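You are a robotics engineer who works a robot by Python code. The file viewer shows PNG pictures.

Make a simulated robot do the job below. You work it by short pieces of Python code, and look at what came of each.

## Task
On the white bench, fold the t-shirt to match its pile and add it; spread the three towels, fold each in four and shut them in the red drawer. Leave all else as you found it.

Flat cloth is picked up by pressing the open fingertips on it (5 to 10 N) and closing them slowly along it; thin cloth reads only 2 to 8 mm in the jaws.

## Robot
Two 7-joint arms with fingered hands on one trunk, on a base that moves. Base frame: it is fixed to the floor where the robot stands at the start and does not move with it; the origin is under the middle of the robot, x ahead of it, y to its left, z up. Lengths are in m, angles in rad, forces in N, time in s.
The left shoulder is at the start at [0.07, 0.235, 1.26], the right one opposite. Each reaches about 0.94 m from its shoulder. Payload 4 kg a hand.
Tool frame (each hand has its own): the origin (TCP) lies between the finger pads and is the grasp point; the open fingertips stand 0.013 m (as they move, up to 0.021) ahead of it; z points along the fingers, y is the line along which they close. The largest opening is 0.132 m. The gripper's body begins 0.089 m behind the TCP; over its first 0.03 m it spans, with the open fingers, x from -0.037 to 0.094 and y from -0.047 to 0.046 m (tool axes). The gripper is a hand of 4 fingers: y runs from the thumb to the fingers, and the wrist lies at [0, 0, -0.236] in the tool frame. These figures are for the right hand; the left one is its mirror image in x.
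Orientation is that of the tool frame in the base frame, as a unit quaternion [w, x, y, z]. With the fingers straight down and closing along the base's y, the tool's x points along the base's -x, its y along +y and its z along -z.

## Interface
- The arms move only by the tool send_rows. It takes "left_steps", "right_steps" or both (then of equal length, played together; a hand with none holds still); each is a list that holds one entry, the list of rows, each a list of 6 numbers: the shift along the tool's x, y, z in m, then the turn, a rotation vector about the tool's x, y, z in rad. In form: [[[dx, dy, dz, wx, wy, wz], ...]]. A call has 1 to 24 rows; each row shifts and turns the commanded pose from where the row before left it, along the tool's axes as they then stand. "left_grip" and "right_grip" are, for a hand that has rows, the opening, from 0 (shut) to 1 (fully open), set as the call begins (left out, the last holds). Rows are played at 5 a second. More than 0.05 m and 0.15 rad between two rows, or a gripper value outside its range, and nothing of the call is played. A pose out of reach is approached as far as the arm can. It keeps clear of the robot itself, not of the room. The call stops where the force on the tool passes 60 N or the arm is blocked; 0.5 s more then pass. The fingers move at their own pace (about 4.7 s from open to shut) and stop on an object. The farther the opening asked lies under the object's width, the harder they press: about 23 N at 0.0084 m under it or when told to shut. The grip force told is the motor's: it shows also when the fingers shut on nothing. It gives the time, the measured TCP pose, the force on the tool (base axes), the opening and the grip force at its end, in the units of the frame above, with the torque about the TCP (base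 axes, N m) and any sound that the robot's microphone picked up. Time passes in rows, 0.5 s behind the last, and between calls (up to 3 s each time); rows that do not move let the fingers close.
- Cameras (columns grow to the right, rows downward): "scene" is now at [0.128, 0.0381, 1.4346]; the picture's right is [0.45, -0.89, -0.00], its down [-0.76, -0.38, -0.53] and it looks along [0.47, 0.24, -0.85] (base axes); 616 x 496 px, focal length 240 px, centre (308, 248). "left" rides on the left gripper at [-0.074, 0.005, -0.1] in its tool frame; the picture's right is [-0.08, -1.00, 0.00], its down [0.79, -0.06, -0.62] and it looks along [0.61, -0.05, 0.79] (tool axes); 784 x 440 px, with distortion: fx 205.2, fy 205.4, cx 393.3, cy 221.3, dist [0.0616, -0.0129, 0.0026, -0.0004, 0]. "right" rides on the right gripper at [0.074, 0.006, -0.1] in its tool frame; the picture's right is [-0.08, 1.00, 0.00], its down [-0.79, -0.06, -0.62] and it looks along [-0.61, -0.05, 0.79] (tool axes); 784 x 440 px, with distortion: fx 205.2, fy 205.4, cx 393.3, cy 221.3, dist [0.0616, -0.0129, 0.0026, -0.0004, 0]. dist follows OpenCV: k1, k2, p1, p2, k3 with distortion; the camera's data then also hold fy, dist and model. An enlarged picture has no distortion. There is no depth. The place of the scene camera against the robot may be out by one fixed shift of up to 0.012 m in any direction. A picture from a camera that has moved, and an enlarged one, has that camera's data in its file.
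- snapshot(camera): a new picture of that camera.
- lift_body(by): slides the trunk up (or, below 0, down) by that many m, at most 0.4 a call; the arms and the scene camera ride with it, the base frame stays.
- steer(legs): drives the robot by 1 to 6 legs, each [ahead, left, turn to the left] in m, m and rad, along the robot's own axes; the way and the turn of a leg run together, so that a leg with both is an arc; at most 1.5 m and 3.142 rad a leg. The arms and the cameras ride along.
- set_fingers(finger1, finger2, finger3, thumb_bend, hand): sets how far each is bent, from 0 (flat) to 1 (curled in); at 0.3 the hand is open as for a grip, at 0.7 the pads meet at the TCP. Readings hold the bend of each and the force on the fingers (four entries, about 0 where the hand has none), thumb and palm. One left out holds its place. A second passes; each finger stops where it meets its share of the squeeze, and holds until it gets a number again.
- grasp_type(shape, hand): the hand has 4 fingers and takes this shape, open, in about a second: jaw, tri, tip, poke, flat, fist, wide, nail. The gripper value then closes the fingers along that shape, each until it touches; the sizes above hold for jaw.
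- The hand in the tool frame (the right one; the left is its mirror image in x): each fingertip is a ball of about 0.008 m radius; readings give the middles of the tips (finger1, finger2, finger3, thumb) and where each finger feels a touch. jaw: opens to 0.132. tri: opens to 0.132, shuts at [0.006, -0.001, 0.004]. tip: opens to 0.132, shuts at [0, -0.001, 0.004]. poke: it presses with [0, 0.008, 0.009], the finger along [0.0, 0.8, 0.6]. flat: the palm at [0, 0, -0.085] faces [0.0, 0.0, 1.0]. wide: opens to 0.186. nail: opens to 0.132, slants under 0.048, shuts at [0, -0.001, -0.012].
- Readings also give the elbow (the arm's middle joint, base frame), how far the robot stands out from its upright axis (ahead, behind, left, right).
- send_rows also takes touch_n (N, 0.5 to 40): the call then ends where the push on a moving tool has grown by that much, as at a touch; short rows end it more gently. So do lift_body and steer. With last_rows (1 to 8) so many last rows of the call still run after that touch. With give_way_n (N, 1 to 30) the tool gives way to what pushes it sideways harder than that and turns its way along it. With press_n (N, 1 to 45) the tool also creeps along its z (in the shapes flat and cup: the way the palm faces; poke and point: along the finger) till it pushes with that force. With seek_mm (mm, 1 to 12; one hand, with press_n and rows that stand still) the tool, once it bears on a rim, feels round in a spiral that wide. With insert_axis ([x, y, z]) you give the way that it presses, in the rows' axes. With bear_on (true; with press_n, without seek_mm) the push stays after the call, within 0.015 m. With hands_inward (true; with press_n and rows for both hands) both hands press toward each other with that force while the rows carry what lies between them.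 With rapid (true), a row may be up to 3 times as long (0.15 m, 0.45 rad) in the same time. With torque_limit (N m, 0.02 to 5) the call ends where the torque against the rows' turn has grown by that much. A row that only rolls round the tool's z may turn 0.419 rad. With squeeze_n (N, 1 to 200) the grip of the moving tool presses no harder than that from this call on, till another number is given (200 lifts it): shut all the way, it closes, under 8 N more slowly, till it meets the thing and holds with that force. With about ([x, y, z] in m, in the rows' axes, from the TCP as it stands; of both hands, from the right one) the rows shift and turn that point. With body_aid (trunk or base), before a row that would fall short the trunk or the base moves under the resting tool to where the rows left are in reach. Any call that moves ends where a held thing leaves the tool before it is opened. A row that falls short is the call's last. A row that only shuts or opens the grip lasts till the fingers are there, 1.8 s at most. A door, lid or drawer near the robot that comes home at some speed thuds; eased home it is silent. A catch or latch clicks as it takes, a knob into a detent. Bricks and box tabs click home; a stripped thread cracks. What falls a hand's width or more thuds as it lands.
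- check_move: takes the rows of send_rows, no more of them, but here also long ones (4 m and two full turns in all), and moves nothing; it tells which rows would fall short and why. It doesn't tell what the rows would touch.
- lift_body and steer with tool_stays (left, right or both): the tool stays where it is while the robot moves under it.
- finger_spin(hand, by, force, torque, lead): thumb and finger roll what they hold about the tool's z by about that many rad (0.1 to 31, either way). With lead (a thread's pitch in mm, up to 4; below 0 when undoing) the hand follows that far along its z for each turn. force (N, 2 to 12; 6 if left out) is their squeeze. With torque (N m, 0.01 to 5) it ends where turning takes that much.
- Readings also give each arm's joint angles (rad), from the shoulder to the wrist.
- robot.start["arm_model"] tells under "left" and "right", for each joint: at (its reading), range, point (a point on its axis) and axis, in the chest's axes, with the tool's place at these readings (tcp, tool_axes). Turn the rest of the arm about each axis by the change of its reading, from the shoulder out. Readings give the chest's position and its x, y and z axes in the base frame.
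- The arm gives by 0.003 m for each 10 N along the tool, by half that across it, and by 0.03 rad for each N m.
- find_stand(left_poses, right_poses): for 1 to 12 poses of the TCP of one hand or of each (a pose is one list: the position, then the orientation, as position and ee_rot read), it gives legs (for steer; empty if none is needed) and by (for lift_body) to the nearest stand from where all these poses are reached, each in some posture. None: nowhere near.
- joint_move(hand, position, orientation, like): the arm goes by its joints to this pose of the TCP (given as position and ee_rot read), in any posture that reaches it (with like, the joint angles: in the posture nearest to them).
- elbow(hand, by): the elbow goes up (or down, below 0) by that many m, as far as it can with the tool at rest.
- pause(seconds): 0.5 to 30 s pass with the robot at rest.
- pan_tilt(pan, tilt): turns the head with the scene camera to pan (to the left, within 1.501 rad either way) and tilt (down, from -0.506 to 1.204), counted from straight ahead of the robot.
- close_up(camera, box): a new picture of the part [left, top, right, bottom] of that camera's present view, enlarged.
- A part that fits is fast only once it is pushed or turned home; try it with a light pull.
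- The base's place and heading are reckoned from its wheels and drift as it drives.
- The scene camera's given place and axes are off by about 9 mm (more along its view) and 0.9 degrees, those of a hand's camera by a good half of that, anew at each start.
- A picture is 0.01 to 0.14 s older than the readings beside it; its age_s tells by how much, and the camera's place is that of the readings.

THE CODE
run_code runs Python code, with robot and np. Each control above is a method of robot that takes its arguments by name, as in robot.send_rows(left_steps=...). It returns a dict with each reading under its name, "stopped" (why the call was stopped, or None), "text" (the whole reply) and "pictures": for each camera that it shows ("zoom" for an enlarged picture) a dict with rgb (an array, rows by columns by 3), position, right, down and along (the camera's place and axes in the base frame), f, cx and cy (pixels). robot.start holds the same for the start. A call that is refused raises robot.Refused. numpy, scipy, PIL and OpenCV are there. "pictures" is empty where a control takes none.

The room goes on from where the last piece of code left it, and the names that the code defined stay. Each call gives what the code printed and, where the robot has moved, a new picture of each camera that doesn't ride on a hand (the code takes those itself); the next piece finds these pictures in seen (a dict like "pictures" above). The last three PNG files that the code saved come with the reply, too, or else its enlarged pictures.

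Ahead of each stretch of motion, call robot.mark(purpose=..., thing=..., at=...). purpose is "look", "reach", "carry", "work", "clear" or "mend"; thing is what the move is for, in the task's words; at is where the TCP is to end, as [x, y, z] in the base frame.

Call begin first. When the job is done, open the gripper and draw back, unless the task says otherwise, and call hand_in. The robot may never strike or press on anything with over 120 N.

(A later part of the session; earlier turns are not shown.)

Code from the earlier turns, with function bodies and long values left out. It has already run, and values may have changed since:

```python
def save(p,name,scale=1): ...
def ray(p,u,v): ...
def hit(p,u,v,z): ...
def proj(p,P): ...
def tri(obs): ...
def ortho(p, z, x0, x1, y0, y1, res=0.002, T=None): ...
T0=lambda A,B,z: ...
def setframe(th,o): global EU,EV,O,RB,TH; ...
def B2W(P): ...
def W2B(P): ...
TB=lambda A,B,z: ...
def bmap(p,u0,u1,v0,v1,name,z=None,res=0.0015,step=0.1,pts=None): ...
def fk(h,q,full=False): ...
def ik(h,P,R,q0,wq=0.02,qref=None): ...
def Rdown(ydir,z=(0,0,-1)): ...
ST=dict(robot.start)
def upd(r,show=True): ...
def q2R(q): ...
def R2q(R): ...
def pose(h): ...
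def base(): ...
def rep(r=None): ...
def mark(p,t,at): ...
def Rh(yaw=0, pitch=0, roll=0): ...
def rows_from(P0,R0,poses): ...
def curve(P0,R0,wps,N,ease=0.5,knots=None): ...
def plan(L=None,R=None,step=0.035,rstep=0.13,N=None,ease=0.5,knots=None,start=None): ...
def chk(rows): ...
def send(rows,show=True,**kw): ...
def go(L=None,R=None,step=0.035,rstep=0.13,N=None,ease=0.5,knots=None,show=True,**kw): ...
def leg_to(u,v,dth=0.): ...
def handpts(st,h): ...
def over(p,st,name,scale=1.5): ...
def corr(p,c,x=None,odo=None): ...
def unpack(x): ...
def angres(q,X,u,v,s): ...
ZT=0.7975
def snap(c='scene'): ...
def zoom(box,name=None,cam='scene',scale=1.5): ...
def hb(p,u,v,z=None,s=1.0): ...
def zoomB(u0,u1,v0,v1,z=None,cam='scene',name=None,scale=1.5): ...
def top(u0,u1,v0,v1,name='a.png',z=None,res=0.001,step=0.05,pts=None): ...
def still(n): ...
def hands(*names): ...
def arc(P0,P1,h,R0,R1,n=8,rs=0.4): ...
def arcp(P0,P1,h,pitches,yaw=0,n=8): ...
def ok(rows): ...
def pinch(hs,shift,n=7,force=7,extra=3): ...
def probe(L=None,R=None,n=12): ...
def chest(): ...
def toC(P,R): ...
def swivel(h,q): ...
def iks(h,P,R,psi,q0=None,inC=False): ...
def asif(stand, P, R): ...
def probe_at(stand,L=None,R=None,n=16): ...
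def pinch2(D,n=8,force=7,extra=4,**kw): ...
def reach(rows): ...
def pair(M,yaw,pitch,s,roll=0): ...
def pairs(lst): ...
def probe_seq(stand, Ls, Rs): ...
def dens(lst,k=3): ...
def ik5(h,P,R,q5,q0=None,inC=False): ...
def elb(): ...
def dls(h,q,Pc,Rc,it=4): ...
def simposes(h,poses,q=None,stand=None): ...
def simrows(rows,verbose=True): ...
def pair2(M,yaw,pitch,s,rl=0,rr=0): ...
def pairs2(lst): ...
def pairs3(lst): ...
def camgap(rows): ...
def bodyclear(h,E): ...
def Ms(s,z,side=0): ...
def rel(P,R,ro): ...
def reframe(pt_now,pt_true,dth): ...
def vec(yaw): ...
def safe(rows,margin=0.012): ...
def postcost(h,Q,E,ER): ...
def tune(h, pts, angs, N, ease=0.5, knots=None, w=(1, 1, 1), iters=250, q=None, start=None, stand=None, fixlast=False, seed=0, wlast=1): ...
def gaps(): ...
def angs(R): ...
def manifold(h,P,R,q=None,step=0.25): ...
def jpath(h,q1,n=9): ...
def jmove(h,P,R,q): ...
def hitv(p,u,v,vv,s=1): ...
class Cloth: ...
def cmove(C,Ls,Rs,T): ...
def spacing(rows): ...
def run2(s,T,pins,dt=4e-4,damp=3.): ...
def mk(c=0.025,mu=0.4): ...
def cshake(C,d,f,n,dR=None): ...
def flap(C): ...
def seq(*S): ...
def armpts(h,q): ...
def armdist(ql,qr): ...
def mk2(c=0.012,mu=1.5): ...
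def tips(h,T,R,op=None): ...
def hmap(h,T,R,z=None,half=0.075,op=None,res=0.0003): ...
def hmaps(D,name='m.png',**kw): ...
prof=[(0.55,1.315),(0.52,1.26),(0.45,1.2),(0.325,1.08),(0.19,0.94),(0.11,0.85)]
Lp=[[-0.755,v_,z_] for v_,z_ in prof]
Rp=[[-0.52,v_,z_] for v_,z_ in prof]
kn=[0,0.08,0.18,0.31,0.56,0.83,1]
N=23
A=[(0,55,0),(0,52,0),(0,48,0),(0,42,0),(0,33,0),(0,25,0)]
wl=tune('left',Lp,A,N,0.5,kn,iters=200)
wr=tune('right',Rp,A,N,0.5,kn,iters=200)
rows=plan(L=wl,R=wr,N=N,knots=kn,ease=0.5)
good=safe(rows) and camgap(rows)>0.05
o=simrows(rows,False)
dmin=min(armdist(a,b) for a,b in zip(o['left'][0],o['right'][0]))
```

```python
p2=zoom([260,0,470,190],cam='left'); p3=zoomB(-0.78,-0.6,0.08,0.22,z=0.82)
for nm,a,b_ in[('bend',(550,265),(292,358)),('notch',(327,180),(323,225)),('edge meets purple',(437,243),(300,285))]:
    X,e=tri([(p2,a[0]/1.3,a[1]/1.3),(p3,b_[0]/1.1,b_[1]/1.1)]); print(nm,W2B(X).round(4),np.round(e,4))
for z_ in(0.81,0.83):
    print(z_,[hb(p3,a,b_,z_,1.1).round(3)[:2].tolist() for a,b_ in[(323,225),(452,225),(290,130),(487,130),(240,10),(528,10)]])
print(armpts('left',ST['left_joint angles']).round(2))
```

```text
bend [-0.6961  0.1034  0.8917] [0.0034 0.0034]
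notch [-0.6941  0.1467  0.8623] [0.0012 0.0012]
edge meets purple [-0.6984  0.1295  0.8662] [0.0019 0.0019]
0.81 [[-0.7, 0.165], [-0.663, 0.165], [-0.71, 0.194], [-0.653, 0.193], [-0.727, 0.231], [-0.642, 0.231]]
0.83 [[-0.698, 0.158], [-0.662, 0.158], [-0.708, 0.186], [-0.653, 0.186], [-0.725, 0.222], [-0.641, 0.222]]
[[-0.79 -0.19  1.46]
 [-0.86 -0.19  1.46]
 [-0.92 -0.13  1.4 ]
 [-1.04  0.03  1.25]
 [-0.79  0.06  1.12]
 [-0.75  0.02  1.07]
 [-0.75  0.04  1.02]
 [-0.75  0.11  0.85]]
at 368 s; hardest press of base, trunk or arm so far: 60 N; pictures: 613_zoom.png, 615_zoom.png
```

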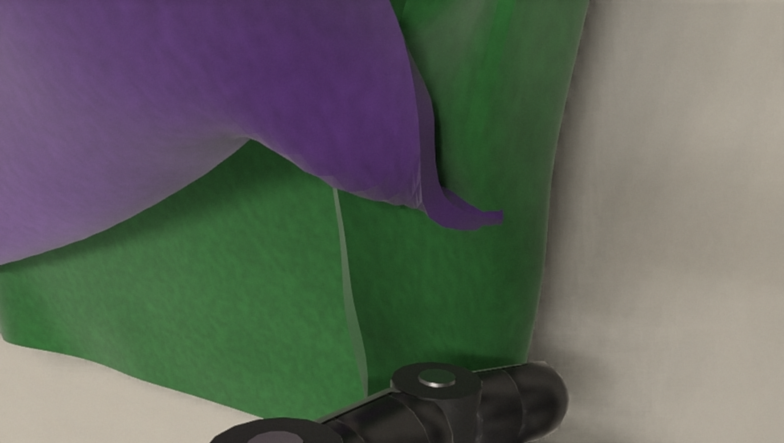

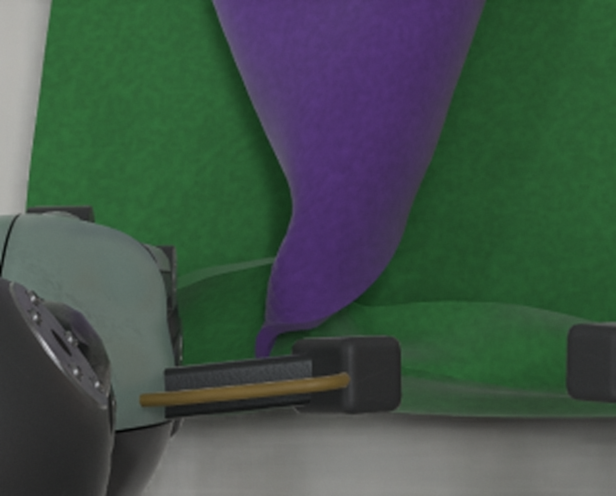

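```python
PL,RL=pose('left'); PR,RR=pose('right'); aL=angs(RL)
Lp=[PL+[-0.004,-0.012,-0.012],PL+[-0.025,-0.04,0.0],[-0.78,0.11,0.925],[-0.685,0.17,0.905]]
kn=[0,0.2,0.38,0.62,1]; N=20; opts={}
for yw in(-90,90):
    wl=tune('left',Lp,[aL,aL,(yw*0.35,12,0),(yw,0,0)],N,0.3,kn,iters=150,wlast=3)
    wr=[(PR+[0,-0.012,-0.012],RR)]*4
    opts[yw]=plan(L=wl,R=wr,N=N,knots=kn,ease=0.3); print(safe(opts[yw]))
    o=simrows(opts[yw],False); print(min(armdist(a,b) for a,b in zip(o['left'][0],o['right'][0])))
```

```text
left cost 0.15 [[1.0, 21.0, 1.0], [1.0, 18.0, 1.0], [-32.0, 12.0, 0.0], [-90.0, 0.0, 0.0]] end q [ 1.26  0.32 -1.93  1.62 -1.12 -0.32  1.29]
  sim left min q2 0.32 (row 21), min|elbow y| 0.315, min q6 -1.09, max q4 2.11, q5 -1.12..-0.63, err 0.0000, low elbow 1.25 end [ 1.26  0.32 -1.93  1.62 -1.12 -0.32  1.29]
  sim right min q2 0.49 (row 1), min|elbow y| 0.378, min q6 -1.20, max q4 1.89, q5 0.43..0.46, err 0.0000, low elbow 1.14 end [-0.08  0.5  -1.01  1.87  0.46 -1.18  0.63]
  clear {'left': 0.039, 'right': 0.039} camgap 0.075
21 rows: every row is in reach
left fingertips at the last pose, as now bent (base frame): [[0.344, 1.135, 0.906], [0.373, 1.119, 0.897], [0.389, 1.145, 0.905], [0.367, 1.136, 0.904]]
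right fingertips at the last pose, as now bent (base frame): [[0.34, 0.97, 0.833], [0.361, 0.953, 0.835], [0.352, 0.926, 0.835], [0.344, 0.947, 0.832]]
True
0.19095647638133786
left cost 0.47 [[3.0, 27.0, 2.0], [5.0, 29.0, 7.0], [31.0, 30.0, 5.0], [91.0, 0.0, -1.0]] end q [ 0.02 -0.01 -0.44  1.73 -0.02 -1.74  2.07]
  sim left min q2 -0.01 (row 23), min|elbow y| 0.219, min q6 -1.79, max q4 2.06, q5 -0.67..-0.01, err 0.0000, low elbow 1.11 end [ 0.02 -0.01 -0.45  1.73 -0.01 -1.74  2.06]
  sim right min q2 0.49 (row 1), min|elbow y| 0.378, min q6 -1.20, max q4 1.89, q5 0.43..0.46, err 0.0000, low elbow 1.14 end [-0.08  0.5  -1.01  1.87  0.46 -1.18  0.63]
  clear {'left': 0.03, 'right': 0.039} camgap 0.074
23 rows: every row is in reach
left fingertips at the last pose, as now bent (base frame): [[0.394, 1.128, 0.907], [0.365, 1.144, 0.898], [0.349, 1.118, 0.905], [0.371, 1.127, 0.905]]
right fingertips at the last pose, as now bent (base frame): [[0.34, 0.97, 0.834], [0.361, 0.953, 0.835], [0.351, 0.926, 0.835], [0.343, 0.947, 0.832]]
True
0.1909564763812778
at 368 s; hardest press of base, trunk or arm so far: 60 N; pictures: scene
```

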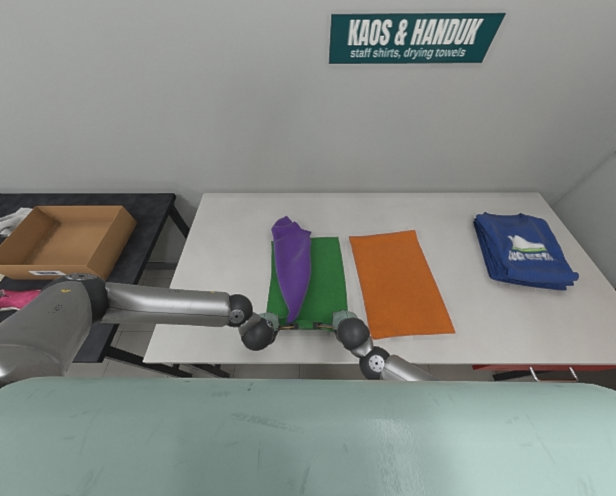

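```python
wl=tune('left',Lp,[aL,aL,(-32,12,0),(-90,0,0)],N,0.3,kn,iters=60,wlast=3)
wr=[(PR+[0,-0.006,-0.008],RR),(PR+[0,-0.012,-0.012],Rh(0,23,6)),(PR+[0,-0.012,-0.012],Rh(0,23,12)),(PR+[0,-0.012,-0.012],Rh(0,23,14))]
rows=plan(L=wl,R=wr,N=N,knots=kn,ease=0.3)
if safe(rows):
    mark('mend','purple towel: reach its neck to pull it off the green',Lp[-1])
    send(rows,left_grip=0.55); gaps()
    zoom([170,0,630,345],'z.png',cam='left',scale=1.2); top(-0.85,-0.45,0.0,0.35,'a.png',res=0.0005)
```

```text
left cost 0.16 [[-0.0, 21.0, 2.0], [-1.0, 19.0, 2.0], [-33.0, 13.0, 1.0], [-90.0, -0.0, 1.0]] end q [ 1.26  0.31 -1.94  1.62 -1.12 -0.33  1.31]
  sim left min q2 0.31 (row 21), min|elbow y| 0.312, min q6 -1.11, max q4 2.11, q5 -1.12..-0.63, err 0.0000, low elbow 1.25 end [ 1.26  0.31 -1.94  1.62 -1.12 -0.33  1.31]
  sim right min q2 0.43 (row 21), min|elbow y| 0.368, min q6 -1.20, max q4 1.91, q5 -0.25..0.44, err 0.0000, low elbow 1.14 end [-0.33  0.43 -0.51  1.91 -0.25 -0.92  0.85]
  clear {'left': 0.039, 'right': 0.039} camgap 0.074
21 rows: every row is in reach
left fingertips at the last pose, as now bent (base frame): [[0.344, 1.135, 0.906], [0.373, 1.118, 0.897], [0.389, 1.144, 0.906], [0.367, 1.136, 0.904]]
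right fingertips at the last pose, as now bent (base frame): [[0.338, 0.97, 0.839], [0.361, 0.955, 0.835], [0.353, 0.927, 0.83], [0.343, 0.948, 0.832]]
t=372.5 stopped=None base=[-0.625 -0.26  -0.007] chestz=1.454
  l P=[-0.6848  0.1695  0.9058] y=[ 1.   -0.01 -0.01] z=[-0.01  0.02 -1.  ] F=[ 0.2 -0.4  0.8] op=0.0732 gf=0.0 ff=[0.0, 0.0, 0.0, 0.0, 0.0, 0.0] q=[ 1.27  0.31 -1.94  1.65 -1.13 -0.34  1.32]
  r P=[-0.5173  0.0974  0.8375] y=[0.   0.92 0.39] z=[-0.24  0.38 -0.9 ] F=[ 0.6 -0.1  0.9] op=0.0000 gf=23.3 ff=[0.0, 0.1, 0.1, 0.0, 0.0, 0.0] q=[-0.33  0.44 -0.51  1.92 -0.23 -0.92  0.85]
   left joints allow a turn about the tool's z of [4.538, -1.745]
   right joints allow a turn about the tool's z of [1.396, -5.411]
   hardest press of base, trunk or arm so far 60 N
   stops so far 1
left gap 0.0914 [ 0.0448  0.0454  0.0438 -0.046 ]
right gap 0.0186 [-0.0057  0.0088 -0.007  -0.0086]
at 373 s; hardest press of base, trunk or arm so far: 60 N; pictures: scene, z.png, a.png
```

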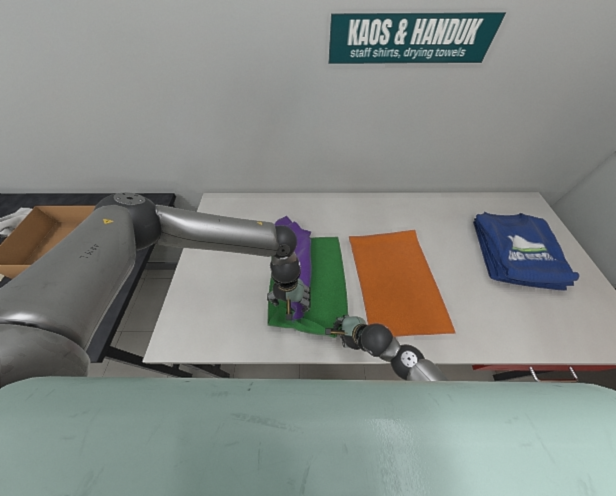

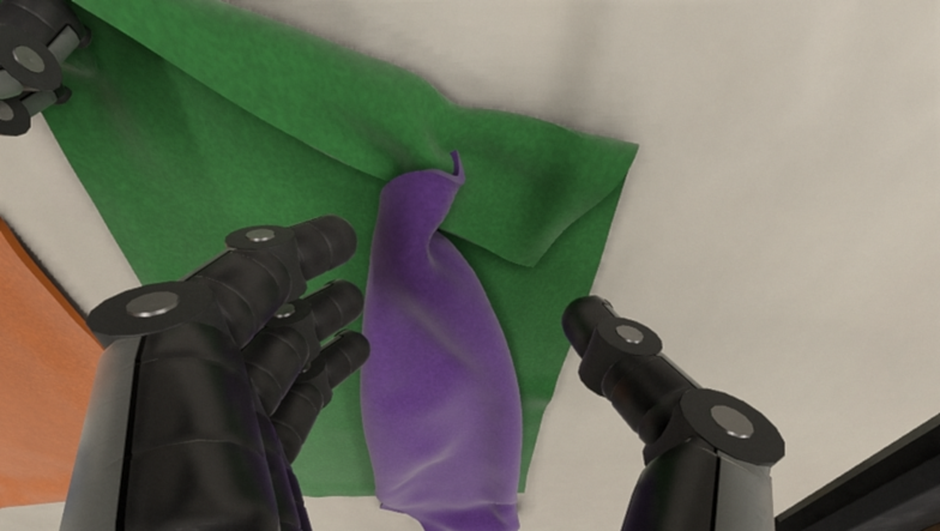

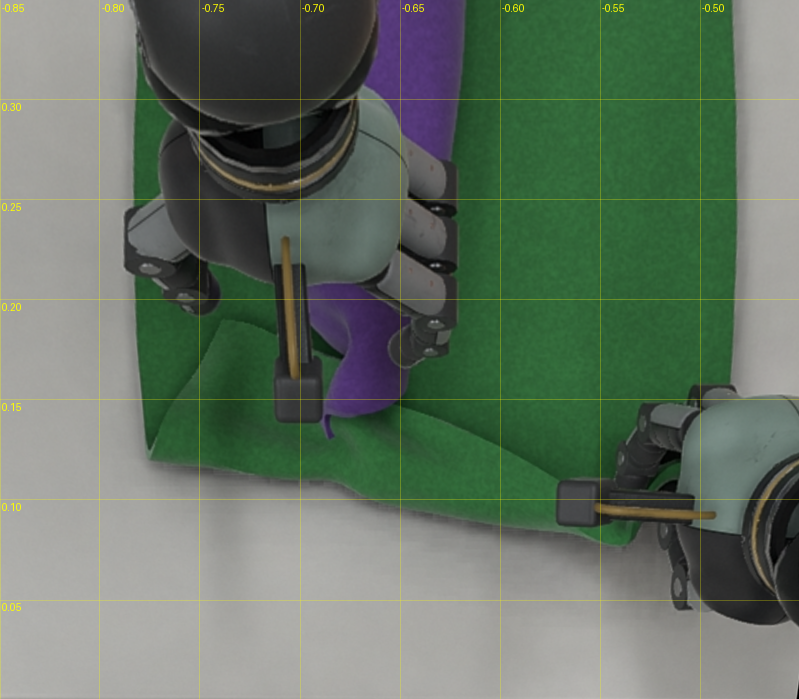

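```python
p2=zoom([170,0,630,345],cam='left'); ps=snap()
def tm(p,px,s,uv,z=None):
    a=proj(ps,B2W([uv[0],uv[1],ZT if z is None else z])); X,e=tri([(p,px[0]/s,px[1]/s),(ps,a[0],a[1])]); return W2B(X).round(4),np.round(e[0],4)
print('tip',tm(p2,(456,153),1.2,(-0.685,0.131)),'notch',tm(p2,(432,240),1.2,(-0.675,0.18)),'shoulder',tm(p2,(383,185),1.2,(-0.651,0.148)),'B',tm(p2,(532,266),1.2,(-0.738,0.19)),'bend',tm(p2,(460,178),1.2,(-0.687,0.142)))
hmaps({'left':(np.array([-0.667,0.185,0.82]),Rh(-90,0,0))},z=0.82,half=0.09,res=0.0003)
```

```text
tip (array([-0.6824,  0.1346,  0.7909]), np.float64(0.0034)) notch (array([-0.6713,  0.1533,  0.8713]), np.float64(0.0006)) shoulder (array([-0.6487,  0.1377,  0.8422]), np.float64(0.0045)) B (array([-0.7345,  0.1901,  0.807 ]), np.float64(0.0042)) bend (array([-0.6856,  0.1504,  0.777 ]), np.float64(0.0033))
at 373 s; hardest press of base, trunk or arm so far: 60 N; pictures: m.png
```

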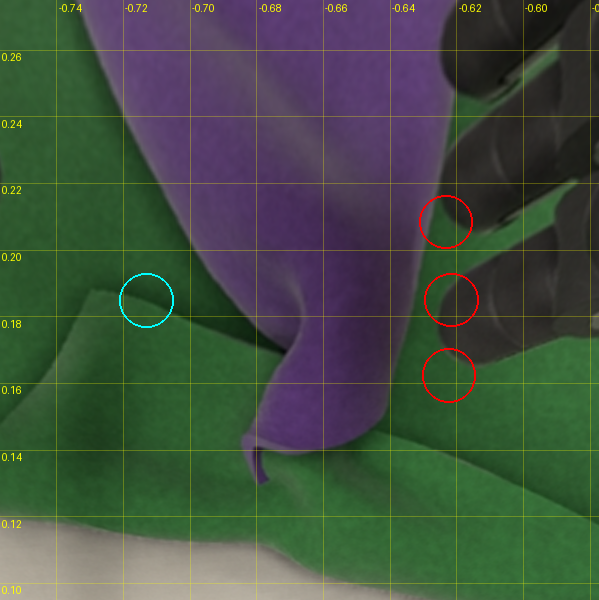

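```python
T=np.array([-0.668,0.2,0.824])
rows=plan(L=[([-0.670,0.197,0.87],Rh(-90,0,0)),(T,Rh(-90,0,0))],N=6)
rr={'left':rows['left'],'right':still(len(rows['left']))}; print(camgap(rr)); o=simrows(rr,False); print(min(armdist(a,b) for a,b in zip(o['left'][0],o['right'][0])))
if safe(rows):
    mark('mend','purple towel: grip its neck',T)
    send(rows,left_grip=0.66)
    zoom([230,40,570,330],'z0.png',cam='left',scale=0.9)
```

```text
0.12009440797832599
0.18235955581490843
  sim left min q2 0.17 (row 6), min|elbow y| 0.264, min q6 -0.31, max q4 1.57, q5 -1.11..-0.97, err 0.0000, low elbow 1.30 end [ 1.14  0.17 -2.    1.25 -0.97 -0.25  1.11]
  clear {'left': 0.039} 
6 rows: every row is in reach
left fingertips at the last pose, as now bent (base frame): [[0.395, 1.074, 0.818], [0.417, 1.081, 0.818], [0.438, 1.089, 0.818], [0.389, 1.168, 0.819]]
t=374.2 stopped=None base=[-0.625 -0.26  -0.007] chestz=1.454
  l P=[-0.6679  0.1996  0.8231] y=[ 1.  0. -0.] z=[-0. -0. -1.] F=[ 0.4 -0.7  1.6] op=0.0839 gf=0.1 ff=[0.1, 0.0, 0.0, 0.1, 0.1, 0.1] q=[ 1.13  0.18 -1.98  1.25 -0.98 -0.27  1.11]
  r P=[-0.5169  0.0977  0.8375] y=[0.   0.92 0.39] z=[-0.24  0.38 -0.9 ] F=[ 0.8 -0.1  0.9] op=0.0000 gf=23.3 ff=[0.0, 0.1, 0.0, 0.0, 0.0, 0.0] q=[-0.33  0.44 -0.51  1.92 -0.24 -0.92  0.85]
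   left joints allow a turn about the tool's z of [4.363, -4.712]
   hardest press of base, trunk or arm so far 60 N
   stops so far 1
at 374 s; hardest press of base, trunk or arm so far: 60 N; pictures: scene, z0.png
```

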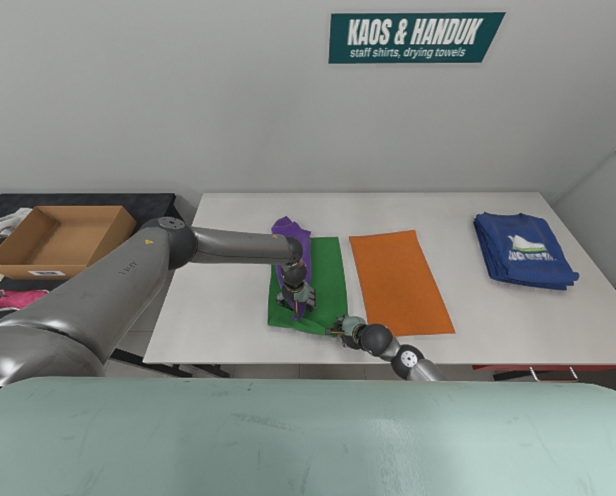

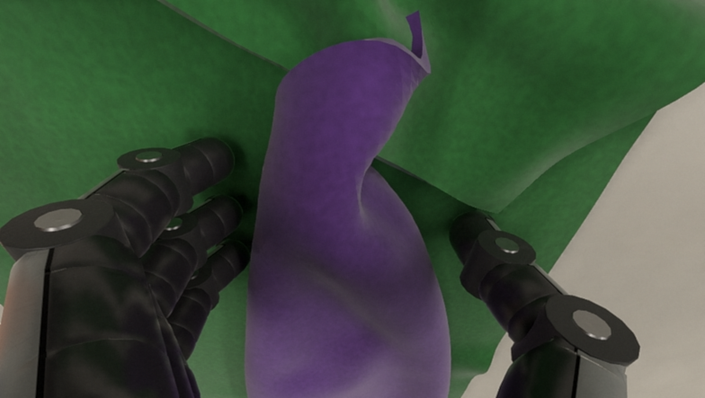

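```python
rows=plan(L=[(T+[0,0.002,0.006],Rh(-90,0,0))],N=3); rows['left']+=still(13)
send(rows,left_grip=0); gaps()
zoom([230,40,570,330],'z0.png',cam='left',scale=0.9)
```

```text
t=377.8 stopped=None base=[-0.625 -0.26  -0.007] chestz=1.454
  l P=[-0.6677  0.2027  0.8309] y=[ 1. -0. -0.] z=[-0.    0.01 -1.  ] F=[ 0.6 -0.2  1.6] op=0.0000 gf=4.9 ff=[0.1, 0.1, 0.1, 0.1, 0.0, 0.0] q=[ 1.14  0.18 -1.98  1.28 -0.99 -0.28  1.11]
  r P=[-0.5169  0.0978  0.8375] y=[0.   0.92 0.39] z=[-0.24  0.38 -0.9 ] F=[0.3 0.1 0.8] op=0.0000 gf=22.8 ff=[0.0, 0.0, 0.0, 0.0, 0.1, 0.0] q=[-0.33  0.44 -0.52  1.92 -0.23 -0.92  0.85]
   left_mean force [-0.46, -0.24, 1.26]
   right_mean force [0.1, -0.68, 0.81]
   left joints allow a turn about the tool's z of [4.538, -4.712]
   hardest press of base, trunk or arm so far 60 N
   stops so far 1
left gap 0.0223 [ 0.0018  0.0071  0.0021 -0.0152]
right gap 0.0186 [-0.0057  0.0088 -0.007  -0.0086]
at 378 s; hardest press of base, trunk or arm so far: 60 N; pictures: scene, z0.png
```

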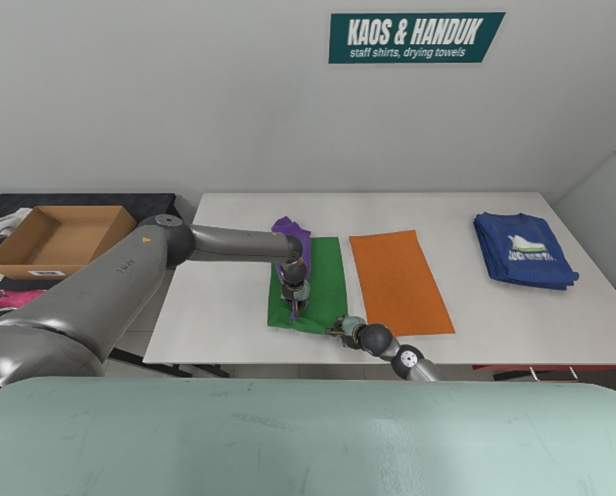

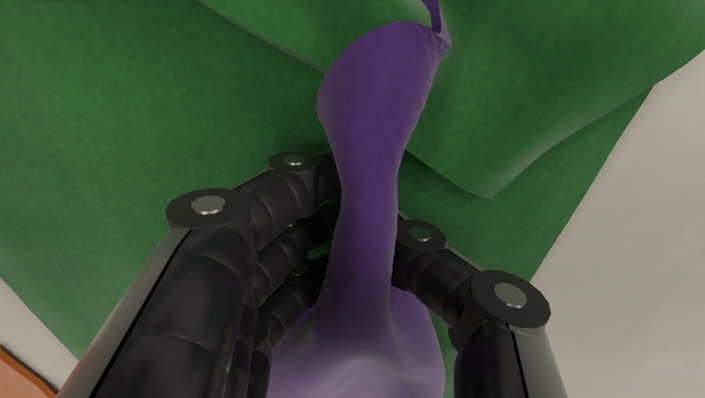

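```python
rows=plan(L=[([-0.685,0.19,0.875],Rh(-90,0,0)),([-0.74,0.16,0.915],Rh(-90,-8,0))],N=7); rows['left']=still(1)+rows['left']
if safe(rows):
    mark('mend','purple towel: pull it free of the green',[-0.8,0.15,0.93])
    send(rows); gaps()
    zoom([170,0,630,345],'z0.png',cam='left',scale=0.9); zoomB(-0.85,-0.45,0.03,0.35,name='z.png',scale=1.1)
```

```text
sim left min q2 0.18 (row 1), min|elbow y| 0.268, min q6 -0.35, max q4 1.68, q5 -1.26..-0.99, err 0.0000, low elbow 1.30 end [ 1.29  0.35 -1.96  1.68 -1.26 -0.35  1.37]
  clear {'left': 0.039} 
8 rows: every row is in reach
left fingertips at the last pose, as now bent (base frame): [[0.32, 1.175, 0.91], [0.345, 1.174, 0.907], [0.363, 1.194, 0.913], [0.339, 1.193, 0.912]]
t=380.7 stopped=None base=[-0.625 -0.26  -0.007] chestz=1.455
  l P=[-0.7359  0.1587  0.9141] y=[ 0.99  0.01 -0.12] z=[-0.12 -0.   -0.99] F=[10.4 -1.6 -2.9] op=0.0000 gf=23.2 ff=[0.0, 0.1, 0.1, 0.0, 0.0, 0.0] q=[ 1.28  0.35 -1.95  1.69 -1.25 -0.35  1.39]
  r P=[-0.5229  0.0983  0.8397] y=[0.   0.92 0.39] z=[-0.25  0.38 -0.89] F=[-9.4  1.8  4.4] op=0.0000 gf=23.0 ff=[0.0, 0.1, 0.0, 0.0, 0.0, 0.0] q=[-0.33  0.43 -0.51  1.92 -0.25 -0.92  0.85]
   left joints allow a turn about the tool's z of [4.538, -1.571]
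   hardest press of base, trunk or arm so far 60 N
   stops so far 1
left gap 0.0204 [ 0.008   0.01   -0.0074 -0.0098]
right gap 0.0186 [-0.0039  0.0088 -0.007  -0.0086]
at 381 s; hardest press of base, trunk or arm so far: 60 N; pictures: scene, z0.png, z.png
```

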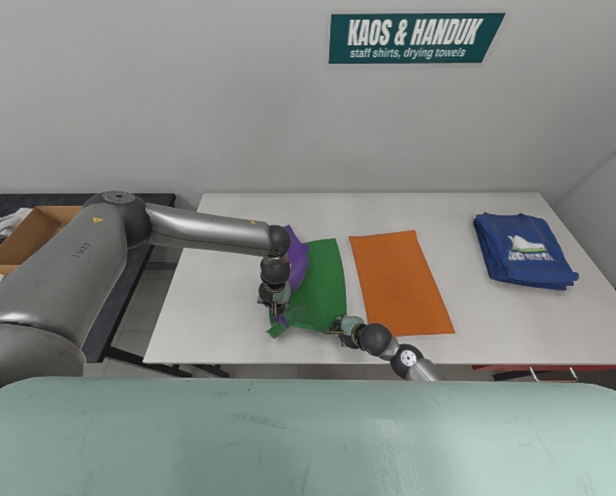

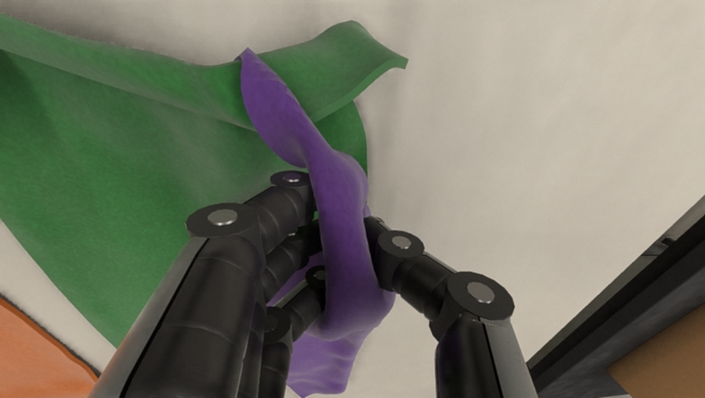

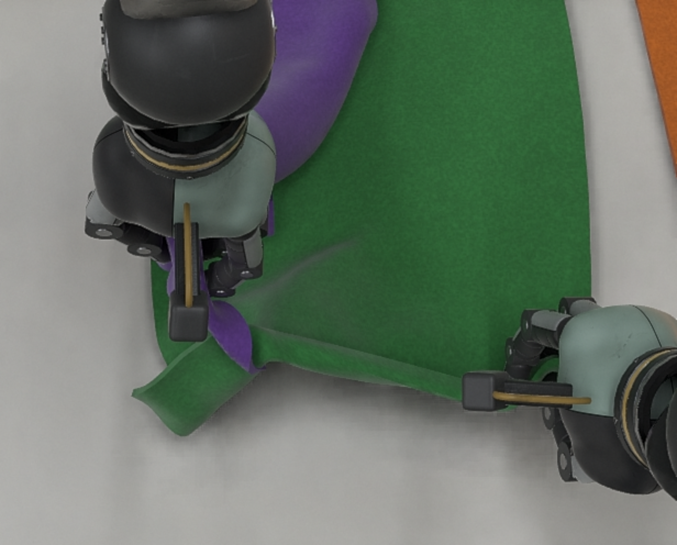

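```python
zoom([270,40,470,240],'z0.png',cam='left',scale=1.4); zoom([255,275,310,340],'z.png',scale=1.4)
```

```text
at 381 s; hardest press of base, trunk or arm so far: 60 N; pictures: z0.png, z.png
```

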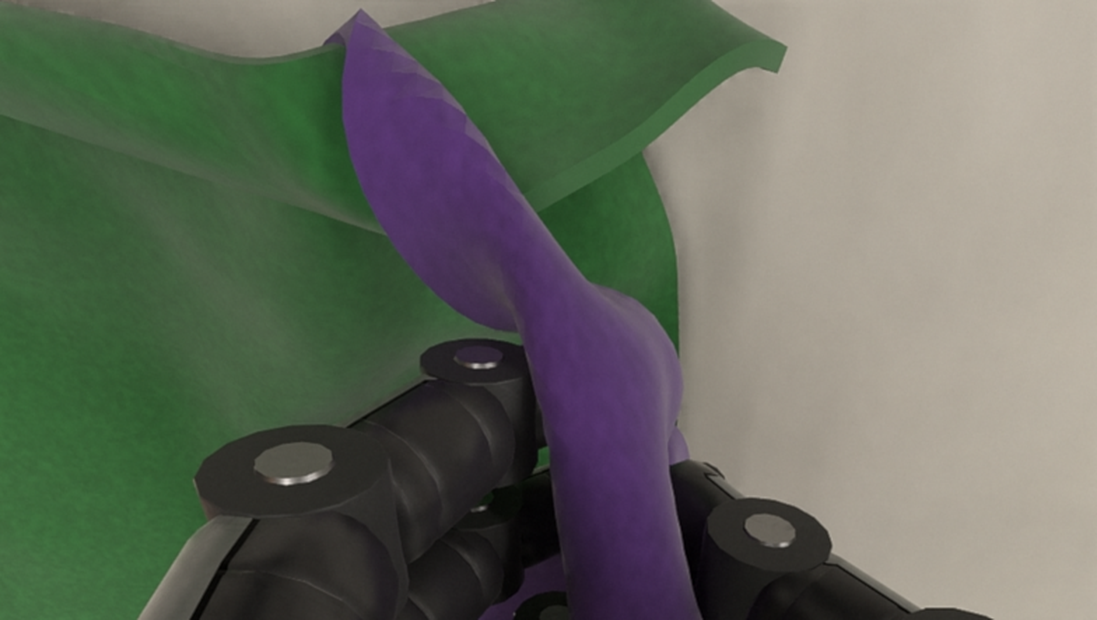

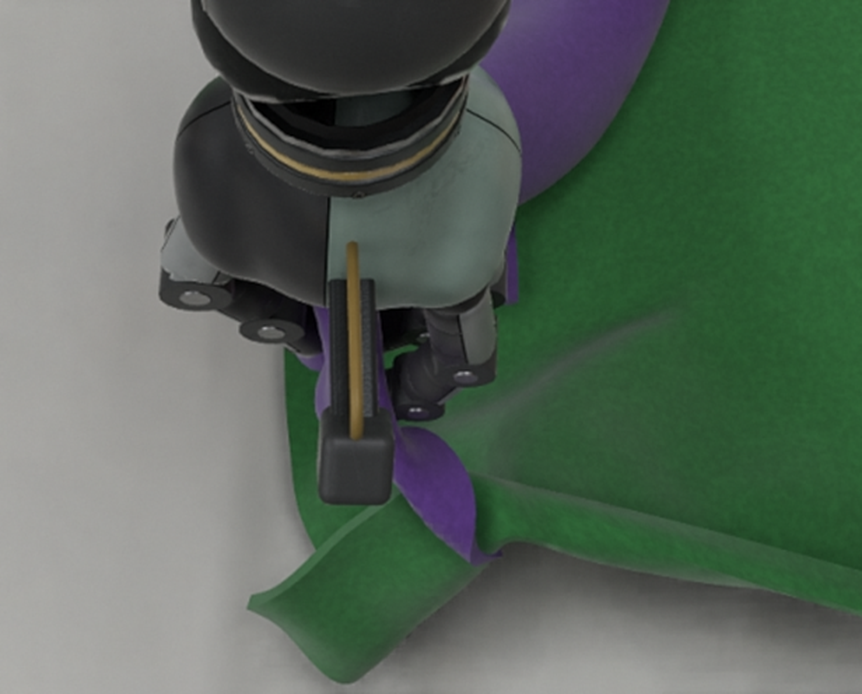

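```python
print([ (k,ST[k]) for k in ST if 'left' in k and 'bend' in k])
upd(robot.set_fingers(finger1=0.5,hand='left')); gaps()
zoom([170,0,630,345],'z0.png',cam='left',scale=0.9); zoomB(-0.85,-0.45,0.03,0.35,name='z.png',scale=1.1)
```

```text
[('left_bend', [0.69, 0.69, 0.76, 0.69])]
t=382.4 stopped=None base=[-0.625 -0.26  -0.007] chestz=1.455
  l P=[-0.7397  0.1592  0.9145] y=[ 0.99  0.   -0.13] z=[-0.13 -0.01 -0.99] F=[ 3.1 -1.2 -0.3] op=0.0348 gf=0.0 ff=[0.1, 0.0, 0.0, 0.1, 0.0, 0.1] q=[ 1.29  0.35 -1.96  1.69 -1.26 -0.34  1.38]
  r P=[-0.5191  0.0982  0.8381] y=[-0.    0.92  0.39] z=[-0.24  0.37 -0.89] F=[-2.   0.5  1.6] op=0.0000 gf=23.2 ff=[0.0, 0.0, 0.1, 0.0, 0.0, 0.0] q=[-0.33  0.44 -0.51  1.91 -0.25 -0.92  0.85]
   left_mean force [0.5, -5.94, -1.36]
   right_mean force [-0.53, 4.77, 2.67]
   hardest press of base, trunk or arm so far 60 N
   stops so far 1
left gap 0.0204 [ 0.036   0.0121 -0.0074 -0.0079]
right gap 0.0186 [-0.0052  0.0088 -0.007  -0.0086]
at 383 s; hardest press of base, trunk or arm so far: 60 N; pictures: scene, z0.png, z.png
```

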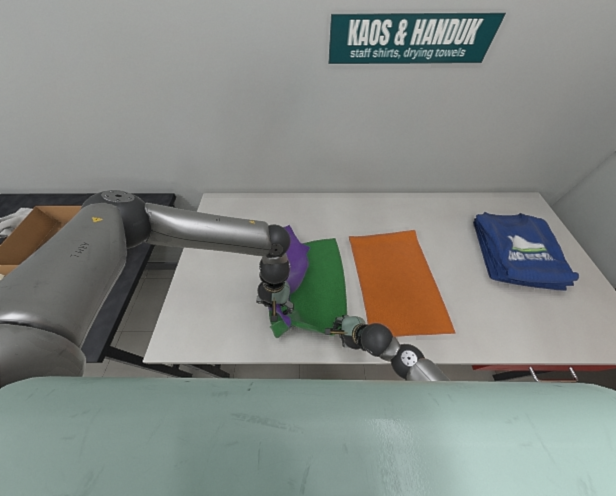

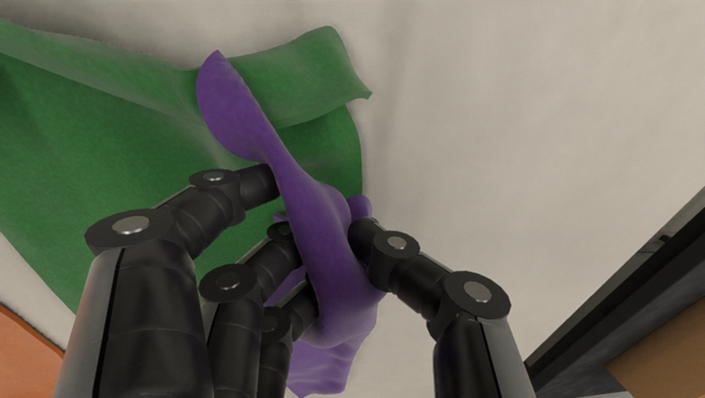

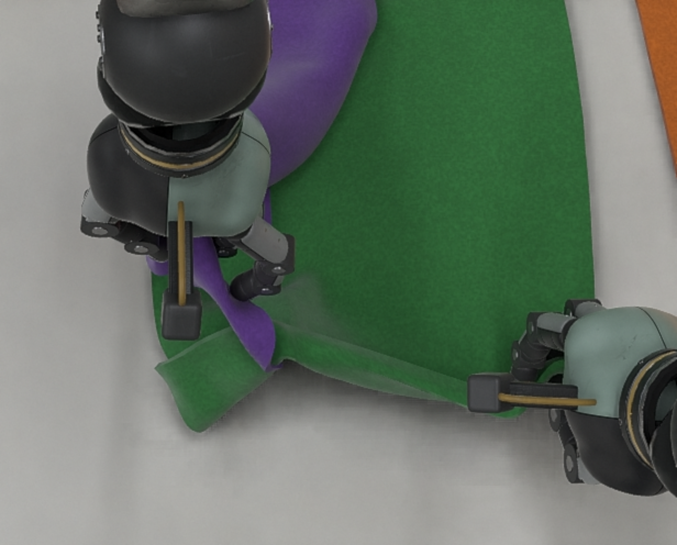

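```python
zoom([250,40,450,240],'z0.png',cam='left',scale=1.4); zoom([260,290,315,340],'z.png',scale=1.3)
print(ST['text'][-1500:])
```

```text
382.4
left_position: [0.3425, 1.1802, 0.9145]
left_ee_rot: [-0.066, 0.986, 0.154, -0.014]
left_force: [-0.2, -3.3, -0.3]
left_mean force: [0.5, -5.94, -1.36]
left_torque: [-0.03, -0.15, 0.05]
left_opening: 0.0348
left_gripper_force: 0.0
left_shape: fingers
left_bend: [0.53, 0.67, 0.76, 0.71]
left_finger forces: [0.1, 0.0, 0.0, 0.1, 0.0, 0.1]
left_fingertips: [[-0.0227, 0.036, 0.0051], [0.0007, 0.0121, 0.0069], [0.0234, -0.0074, 0.0013], [-0.0003, -0.0079, 0.0028]]
left_joint angles: [1.288, 0.353, -1.957, 1.689, -1.257, -0.344, 1.379]
left_elbow: [0.2539, 1.3731, 1.3501]
right_position: [0.3507, 0.9515, 0.8381]
right_ee_rot: [0.018, 0.555, 0.8, 0.229]
right_force: [-0.1, 2.1, 1.6]
right_mean force: [-0.53, 4.77, 2.67]
right_torque: [0.16, 0.08, -0.03]
right_opening: 0.0
right_gripper_force: 23.2
right_shape: jaw
right_bend: [0.75, 0.68, 0.77, 0.68]
right_finger forces: [0.0, 0.0, 0.1, 0.0, 0.0, 0.0]
right_fingertips: [[0.0223, -0.0052, 0.0034], [0.0, 0.0088, 0.0068], [-0.0228, -0.007, 0.0001], [0.0002, -0.0086, 0.0002]]
right_joint angles: [-0.33, 0.436, -0.51, 1.913, -0.251, -0.918, 0.852]
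right_elbow: [0.0748, 0.592, 1.1421]
trunk travel left (down, up): [-0.934, 0.006]
robot x, y, heading: [-0.0229, 0.9443, 0.299]
stands out: [0.5, 0.29, 0.4, 0.44]
chest position: [-0.0207, 0.9473, 1.4548]
chest axes: [[0.9573, 0.2891, -0.0024], [-0.2891, 0.9573, 0.0003], [0.0024, 0.0004, 1.0]]
head pan, tilt: [0.002, 0.951]
hardest press of base, trunk or arm so far: 60 N
stops so far: 1
at 383 s; hardest press of base, trunk or arm so far: 60 N; pictures: z0.png, z.png
```

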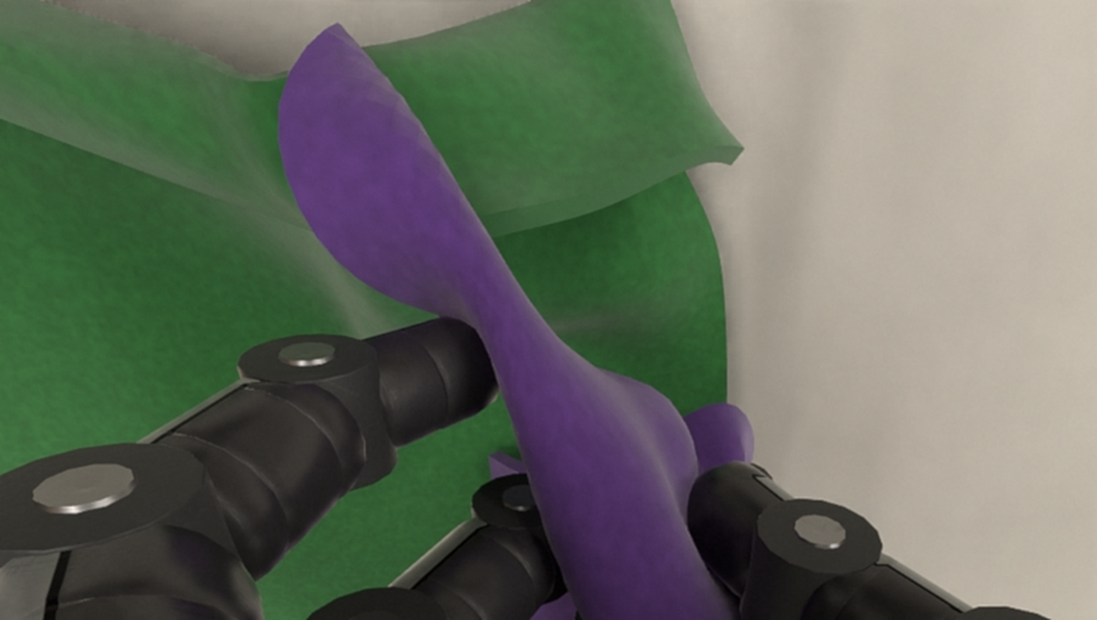

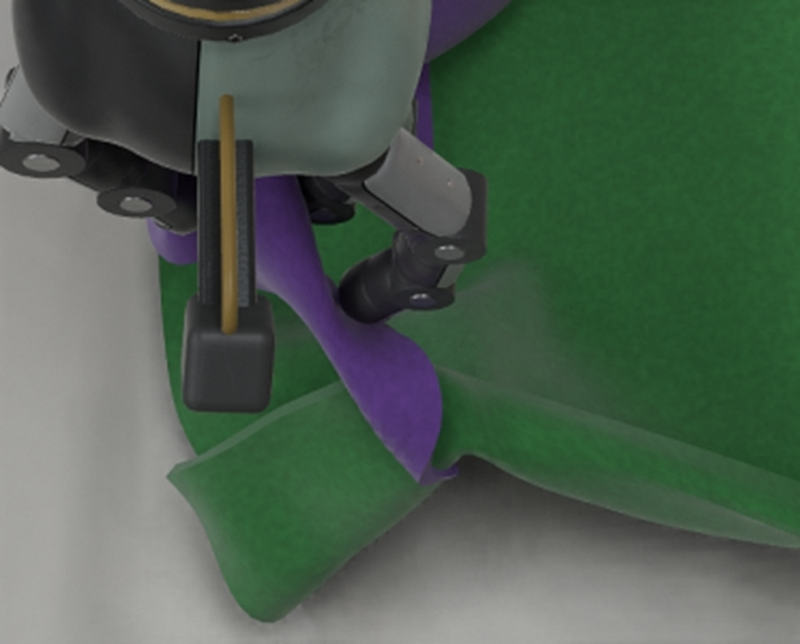

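```python
upd(robot.set_fingers(finger2=1.0,thumb_bend=1.0,hand='left')); gaps()
PL,RL=pose('left'); PR,RR=pose('right'); e=(PL-PR)/np.linalg.norm(PL-PR)
rows=plan(L=[(PL+e*0.05,RL)],N=8,ease=0)
if safe(rows):
    r=send(rows,touch_n=20); gaps(); print(r['text'][:300])
    zoom([170,0,630,345],'z0.png',cam='left',scale=0.9); zoomB(-0.87,-0.45,0.03,0.35,name='z.png',scale=1.1)
```

```text
t=383.9 stopped=None base=[-0.625 -0.26  -0.007] chestz=1.455
  l P=[-0.7399  0.1596  0.9142] y=[ 0.99  0.   -0.13] z=[-0.13 -0.01 -0.99] F=[ 2.2 -1.  -0.1] op=0.0294 gf=0.1 ff=[0.0, 0.0, 0.0, 0.0, 0.0, 0.0] q=[ 1.29  0.35 -1.96  1.69 -1.25 -0.34  1.38]
  r P=[-0.5175  0.0982  0.8375] y=[-0.    0.92  0.39] z=[-0.24  0.38 -0.9 ] F=[-1.1  0.5  1.2] op=0.0000 gf=23.3 ff=[0.0, 0.0, 0.1, 0.0, 0.1, 0.0] q=[-0.33  0.44 -0.51  1.91 -0.25 -0.92  0.85]
   left_mean force [-0.26, -2.63, -0.16]
   right_mean force [0.01, 1.5, 1.36]
   hardest press of base, trunk or arm so far 60 N
   stops so far 1
left gap 0.0214 [ 0.042   0.0216 -0.0071  0.0071]
right gap 0.0186 [-0.0052  0.0088 -0.007  -0.0086]
  sim left min q2 0.37 (row 1), min|elbow y| 0.332, min q6 -0.33, max q4 1.73, q5 -1.25..-1.24, err 0.0000, low elbow 1.35 end [ 1.33  0.47 -1.96  1.73 -1.24 -0.32  1.29]
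  clear {'left': 0.039} 
8 rows: every row is in reach
left fingertips at the last pose, as now bent (base frame): [[0.332, 1.182, 0.919], [0.347, 1.209, 0.919], [0.361, 1.242, 0.93], [0.344, 1.22, 0.938]]
t=386.5 stopped=None base=[-0.625 -0.26  -0.007] chestz=1.455
  l P=[-0.7792  0.1706  0.9289] y=[ 0.99  0.   -0.12] z=[-0.12 -0.01 -0.99] F=[15.4 -3.9 -4.8] op=0.0324 gf=0.1 ff=[0.0, 0.0, 0.0, 0.1, 0.0, 0.0] q=[ 1.34  0.47 -1.97  1.75 -1.23 -0.32  1.31]
  r P=[-0.5246  0.0996  0.8406] y=[0.01 0.92 0.39] z=[-0.25  0.38 -0.89] F=[-13.9   3.7   6.3] op=0.0000 gf=23.3 ff=[0.0, 0.0, 0.0, 0.0, 0.0, 0.1] q=[-0.33  0.43 -0.51  1.92 -0.25 -0.92  0.86]
   left joints allow a turn about the tool's z of [4.538, -1.745]
   hardest press of base, trunk or arm so far 60 N
   stops so far 1
left gap 0.0285 [ 0.0542  0.0324 -0.0043  0.0182]
right gap 0.0186 [ 0.      0.0088 -0.007  -0.0086]
time_s: 386.5
left_position: [0.3415, 1.2213, 0.9289]
left_ee_rot: [-0.061, 0.986, 0.154, -0.012]
left_force: [0.9, -15.9, -4.8]
left_torque: [0.05, -0.15, 0.17]
left_opening: 0.0324
left_gripper_force: 0.1
left_shape: fingers
left_bend: [0.42, 0.54, 0.75, 0.98]
left_finger forces: [0.0, 0.0, 0.0, 0
at 387 s; hardest press of base, trunk or arm so far: 60 N; pictures: scene, z0.png, z.png
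```

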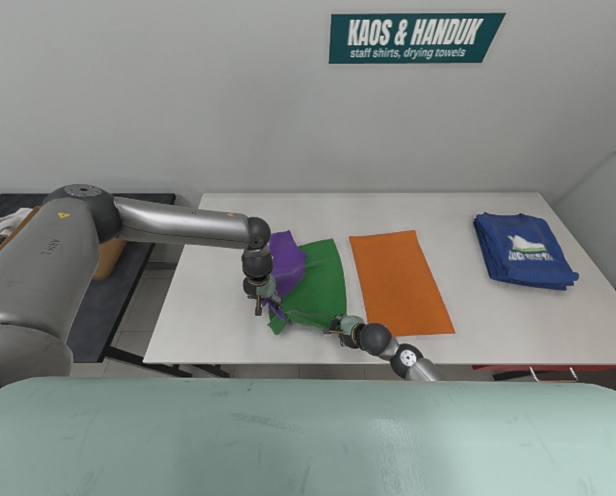

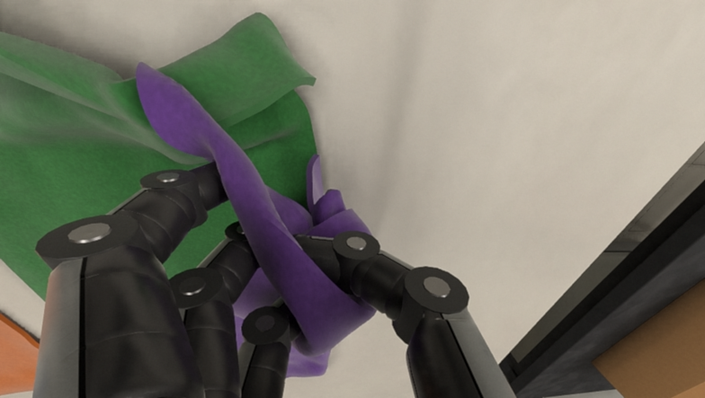

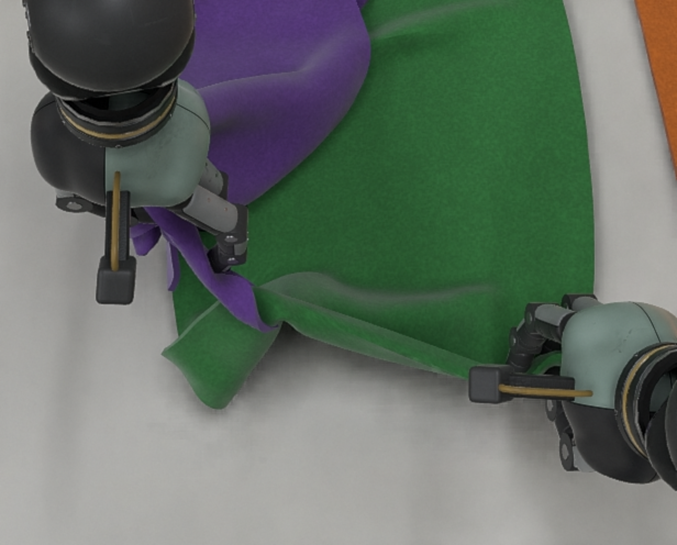

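```python
rows=plan(L=[([-0.745,0.17,0.885],Rh(-90,-3,0)),([-0.735,0.18,0.845],Rh(-90,0,0))],N=5)
if safe(rows):
    mark('mend','purple towel: grip anew, clear of the green',[-0.735,0.24,0.85])
    send(rows,False)
    send({'left':still(8)},left_grip=0.66); gaps(); print(ST['left_shape'])
    zoom([170,0,630,345],'z0.png',cam='left',scale=1.1); zoomB(-0.9,-0.45,0.03,0.65,name='z.png',scale=1.3)
```

```text
sim left min q2 0.38 (row 5), min|elbow y| 0.338, min q6 -0.34, max q4 1.71, q5 -1.20..-0.97, err 0.0000, low elbow 1.32 end [ 1.18  0.38 -2.    1.49 -0.97 -0.32  1.1 ]
  clear {'left': 0.039} 
5 rows: every row is in reach
left fingertips at the last pose, as now bent (base frame): [[0.358, 1.131, 0.841], [0.373, 1.16, 0.836], [0.384, 1.202, 0.844], [0.369, 1.173, 0.862]]
t=391.5 stopped=None base=[-0.625 -0.26  -0.007] chestz=1.454
  l P=[-0.7428  0.182   0.8456] y=[ 1.   -0.   -0.02] z=[-0.02  0.   -1.  ] F=[ 0.  -0.6  1.1] op=0.0861 gf=0.1 ff=[0.0, 0.0, 0.0, 0.0, 0.0, 0.0] q=[ 1.19  0.39 -2.    1.51 -0.98 -0.32  1.11]
  r P=[-0.5174  0.0982  0.8373] y=[-0.    0.92  0.39] z=[-0.24  0.37 -0.9 ] F=[ 0.7 -0.   0.4] op=0.0000 gf=23.2 ff=[0.1, 0.1, 0.0, 0.1, 0.1, 0.1] q=[-0.33  0.44 -0.51  1.91 -0.25 -0.92  0.85]
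   left_mean force [-0.52, -0.66, 1.22]
   right_mean force [0.2, -0.32, 0.47]
   left joints allow a turn about the tool's z of [4.363, -2.269]
   hardest press of base, trunk or arm so far 60 N
   stops so far 1
left gap 0.1034 [ 0.0509  0.0503  0.0505 -0.0531]
right gap 0.0186 [-0.0062  0.0088 -0.007  -0.0086]
jaw
at 392 s; hardest press of base, trunk or arm so far: 60 N; pictures: scene, z0.png, z.png
```

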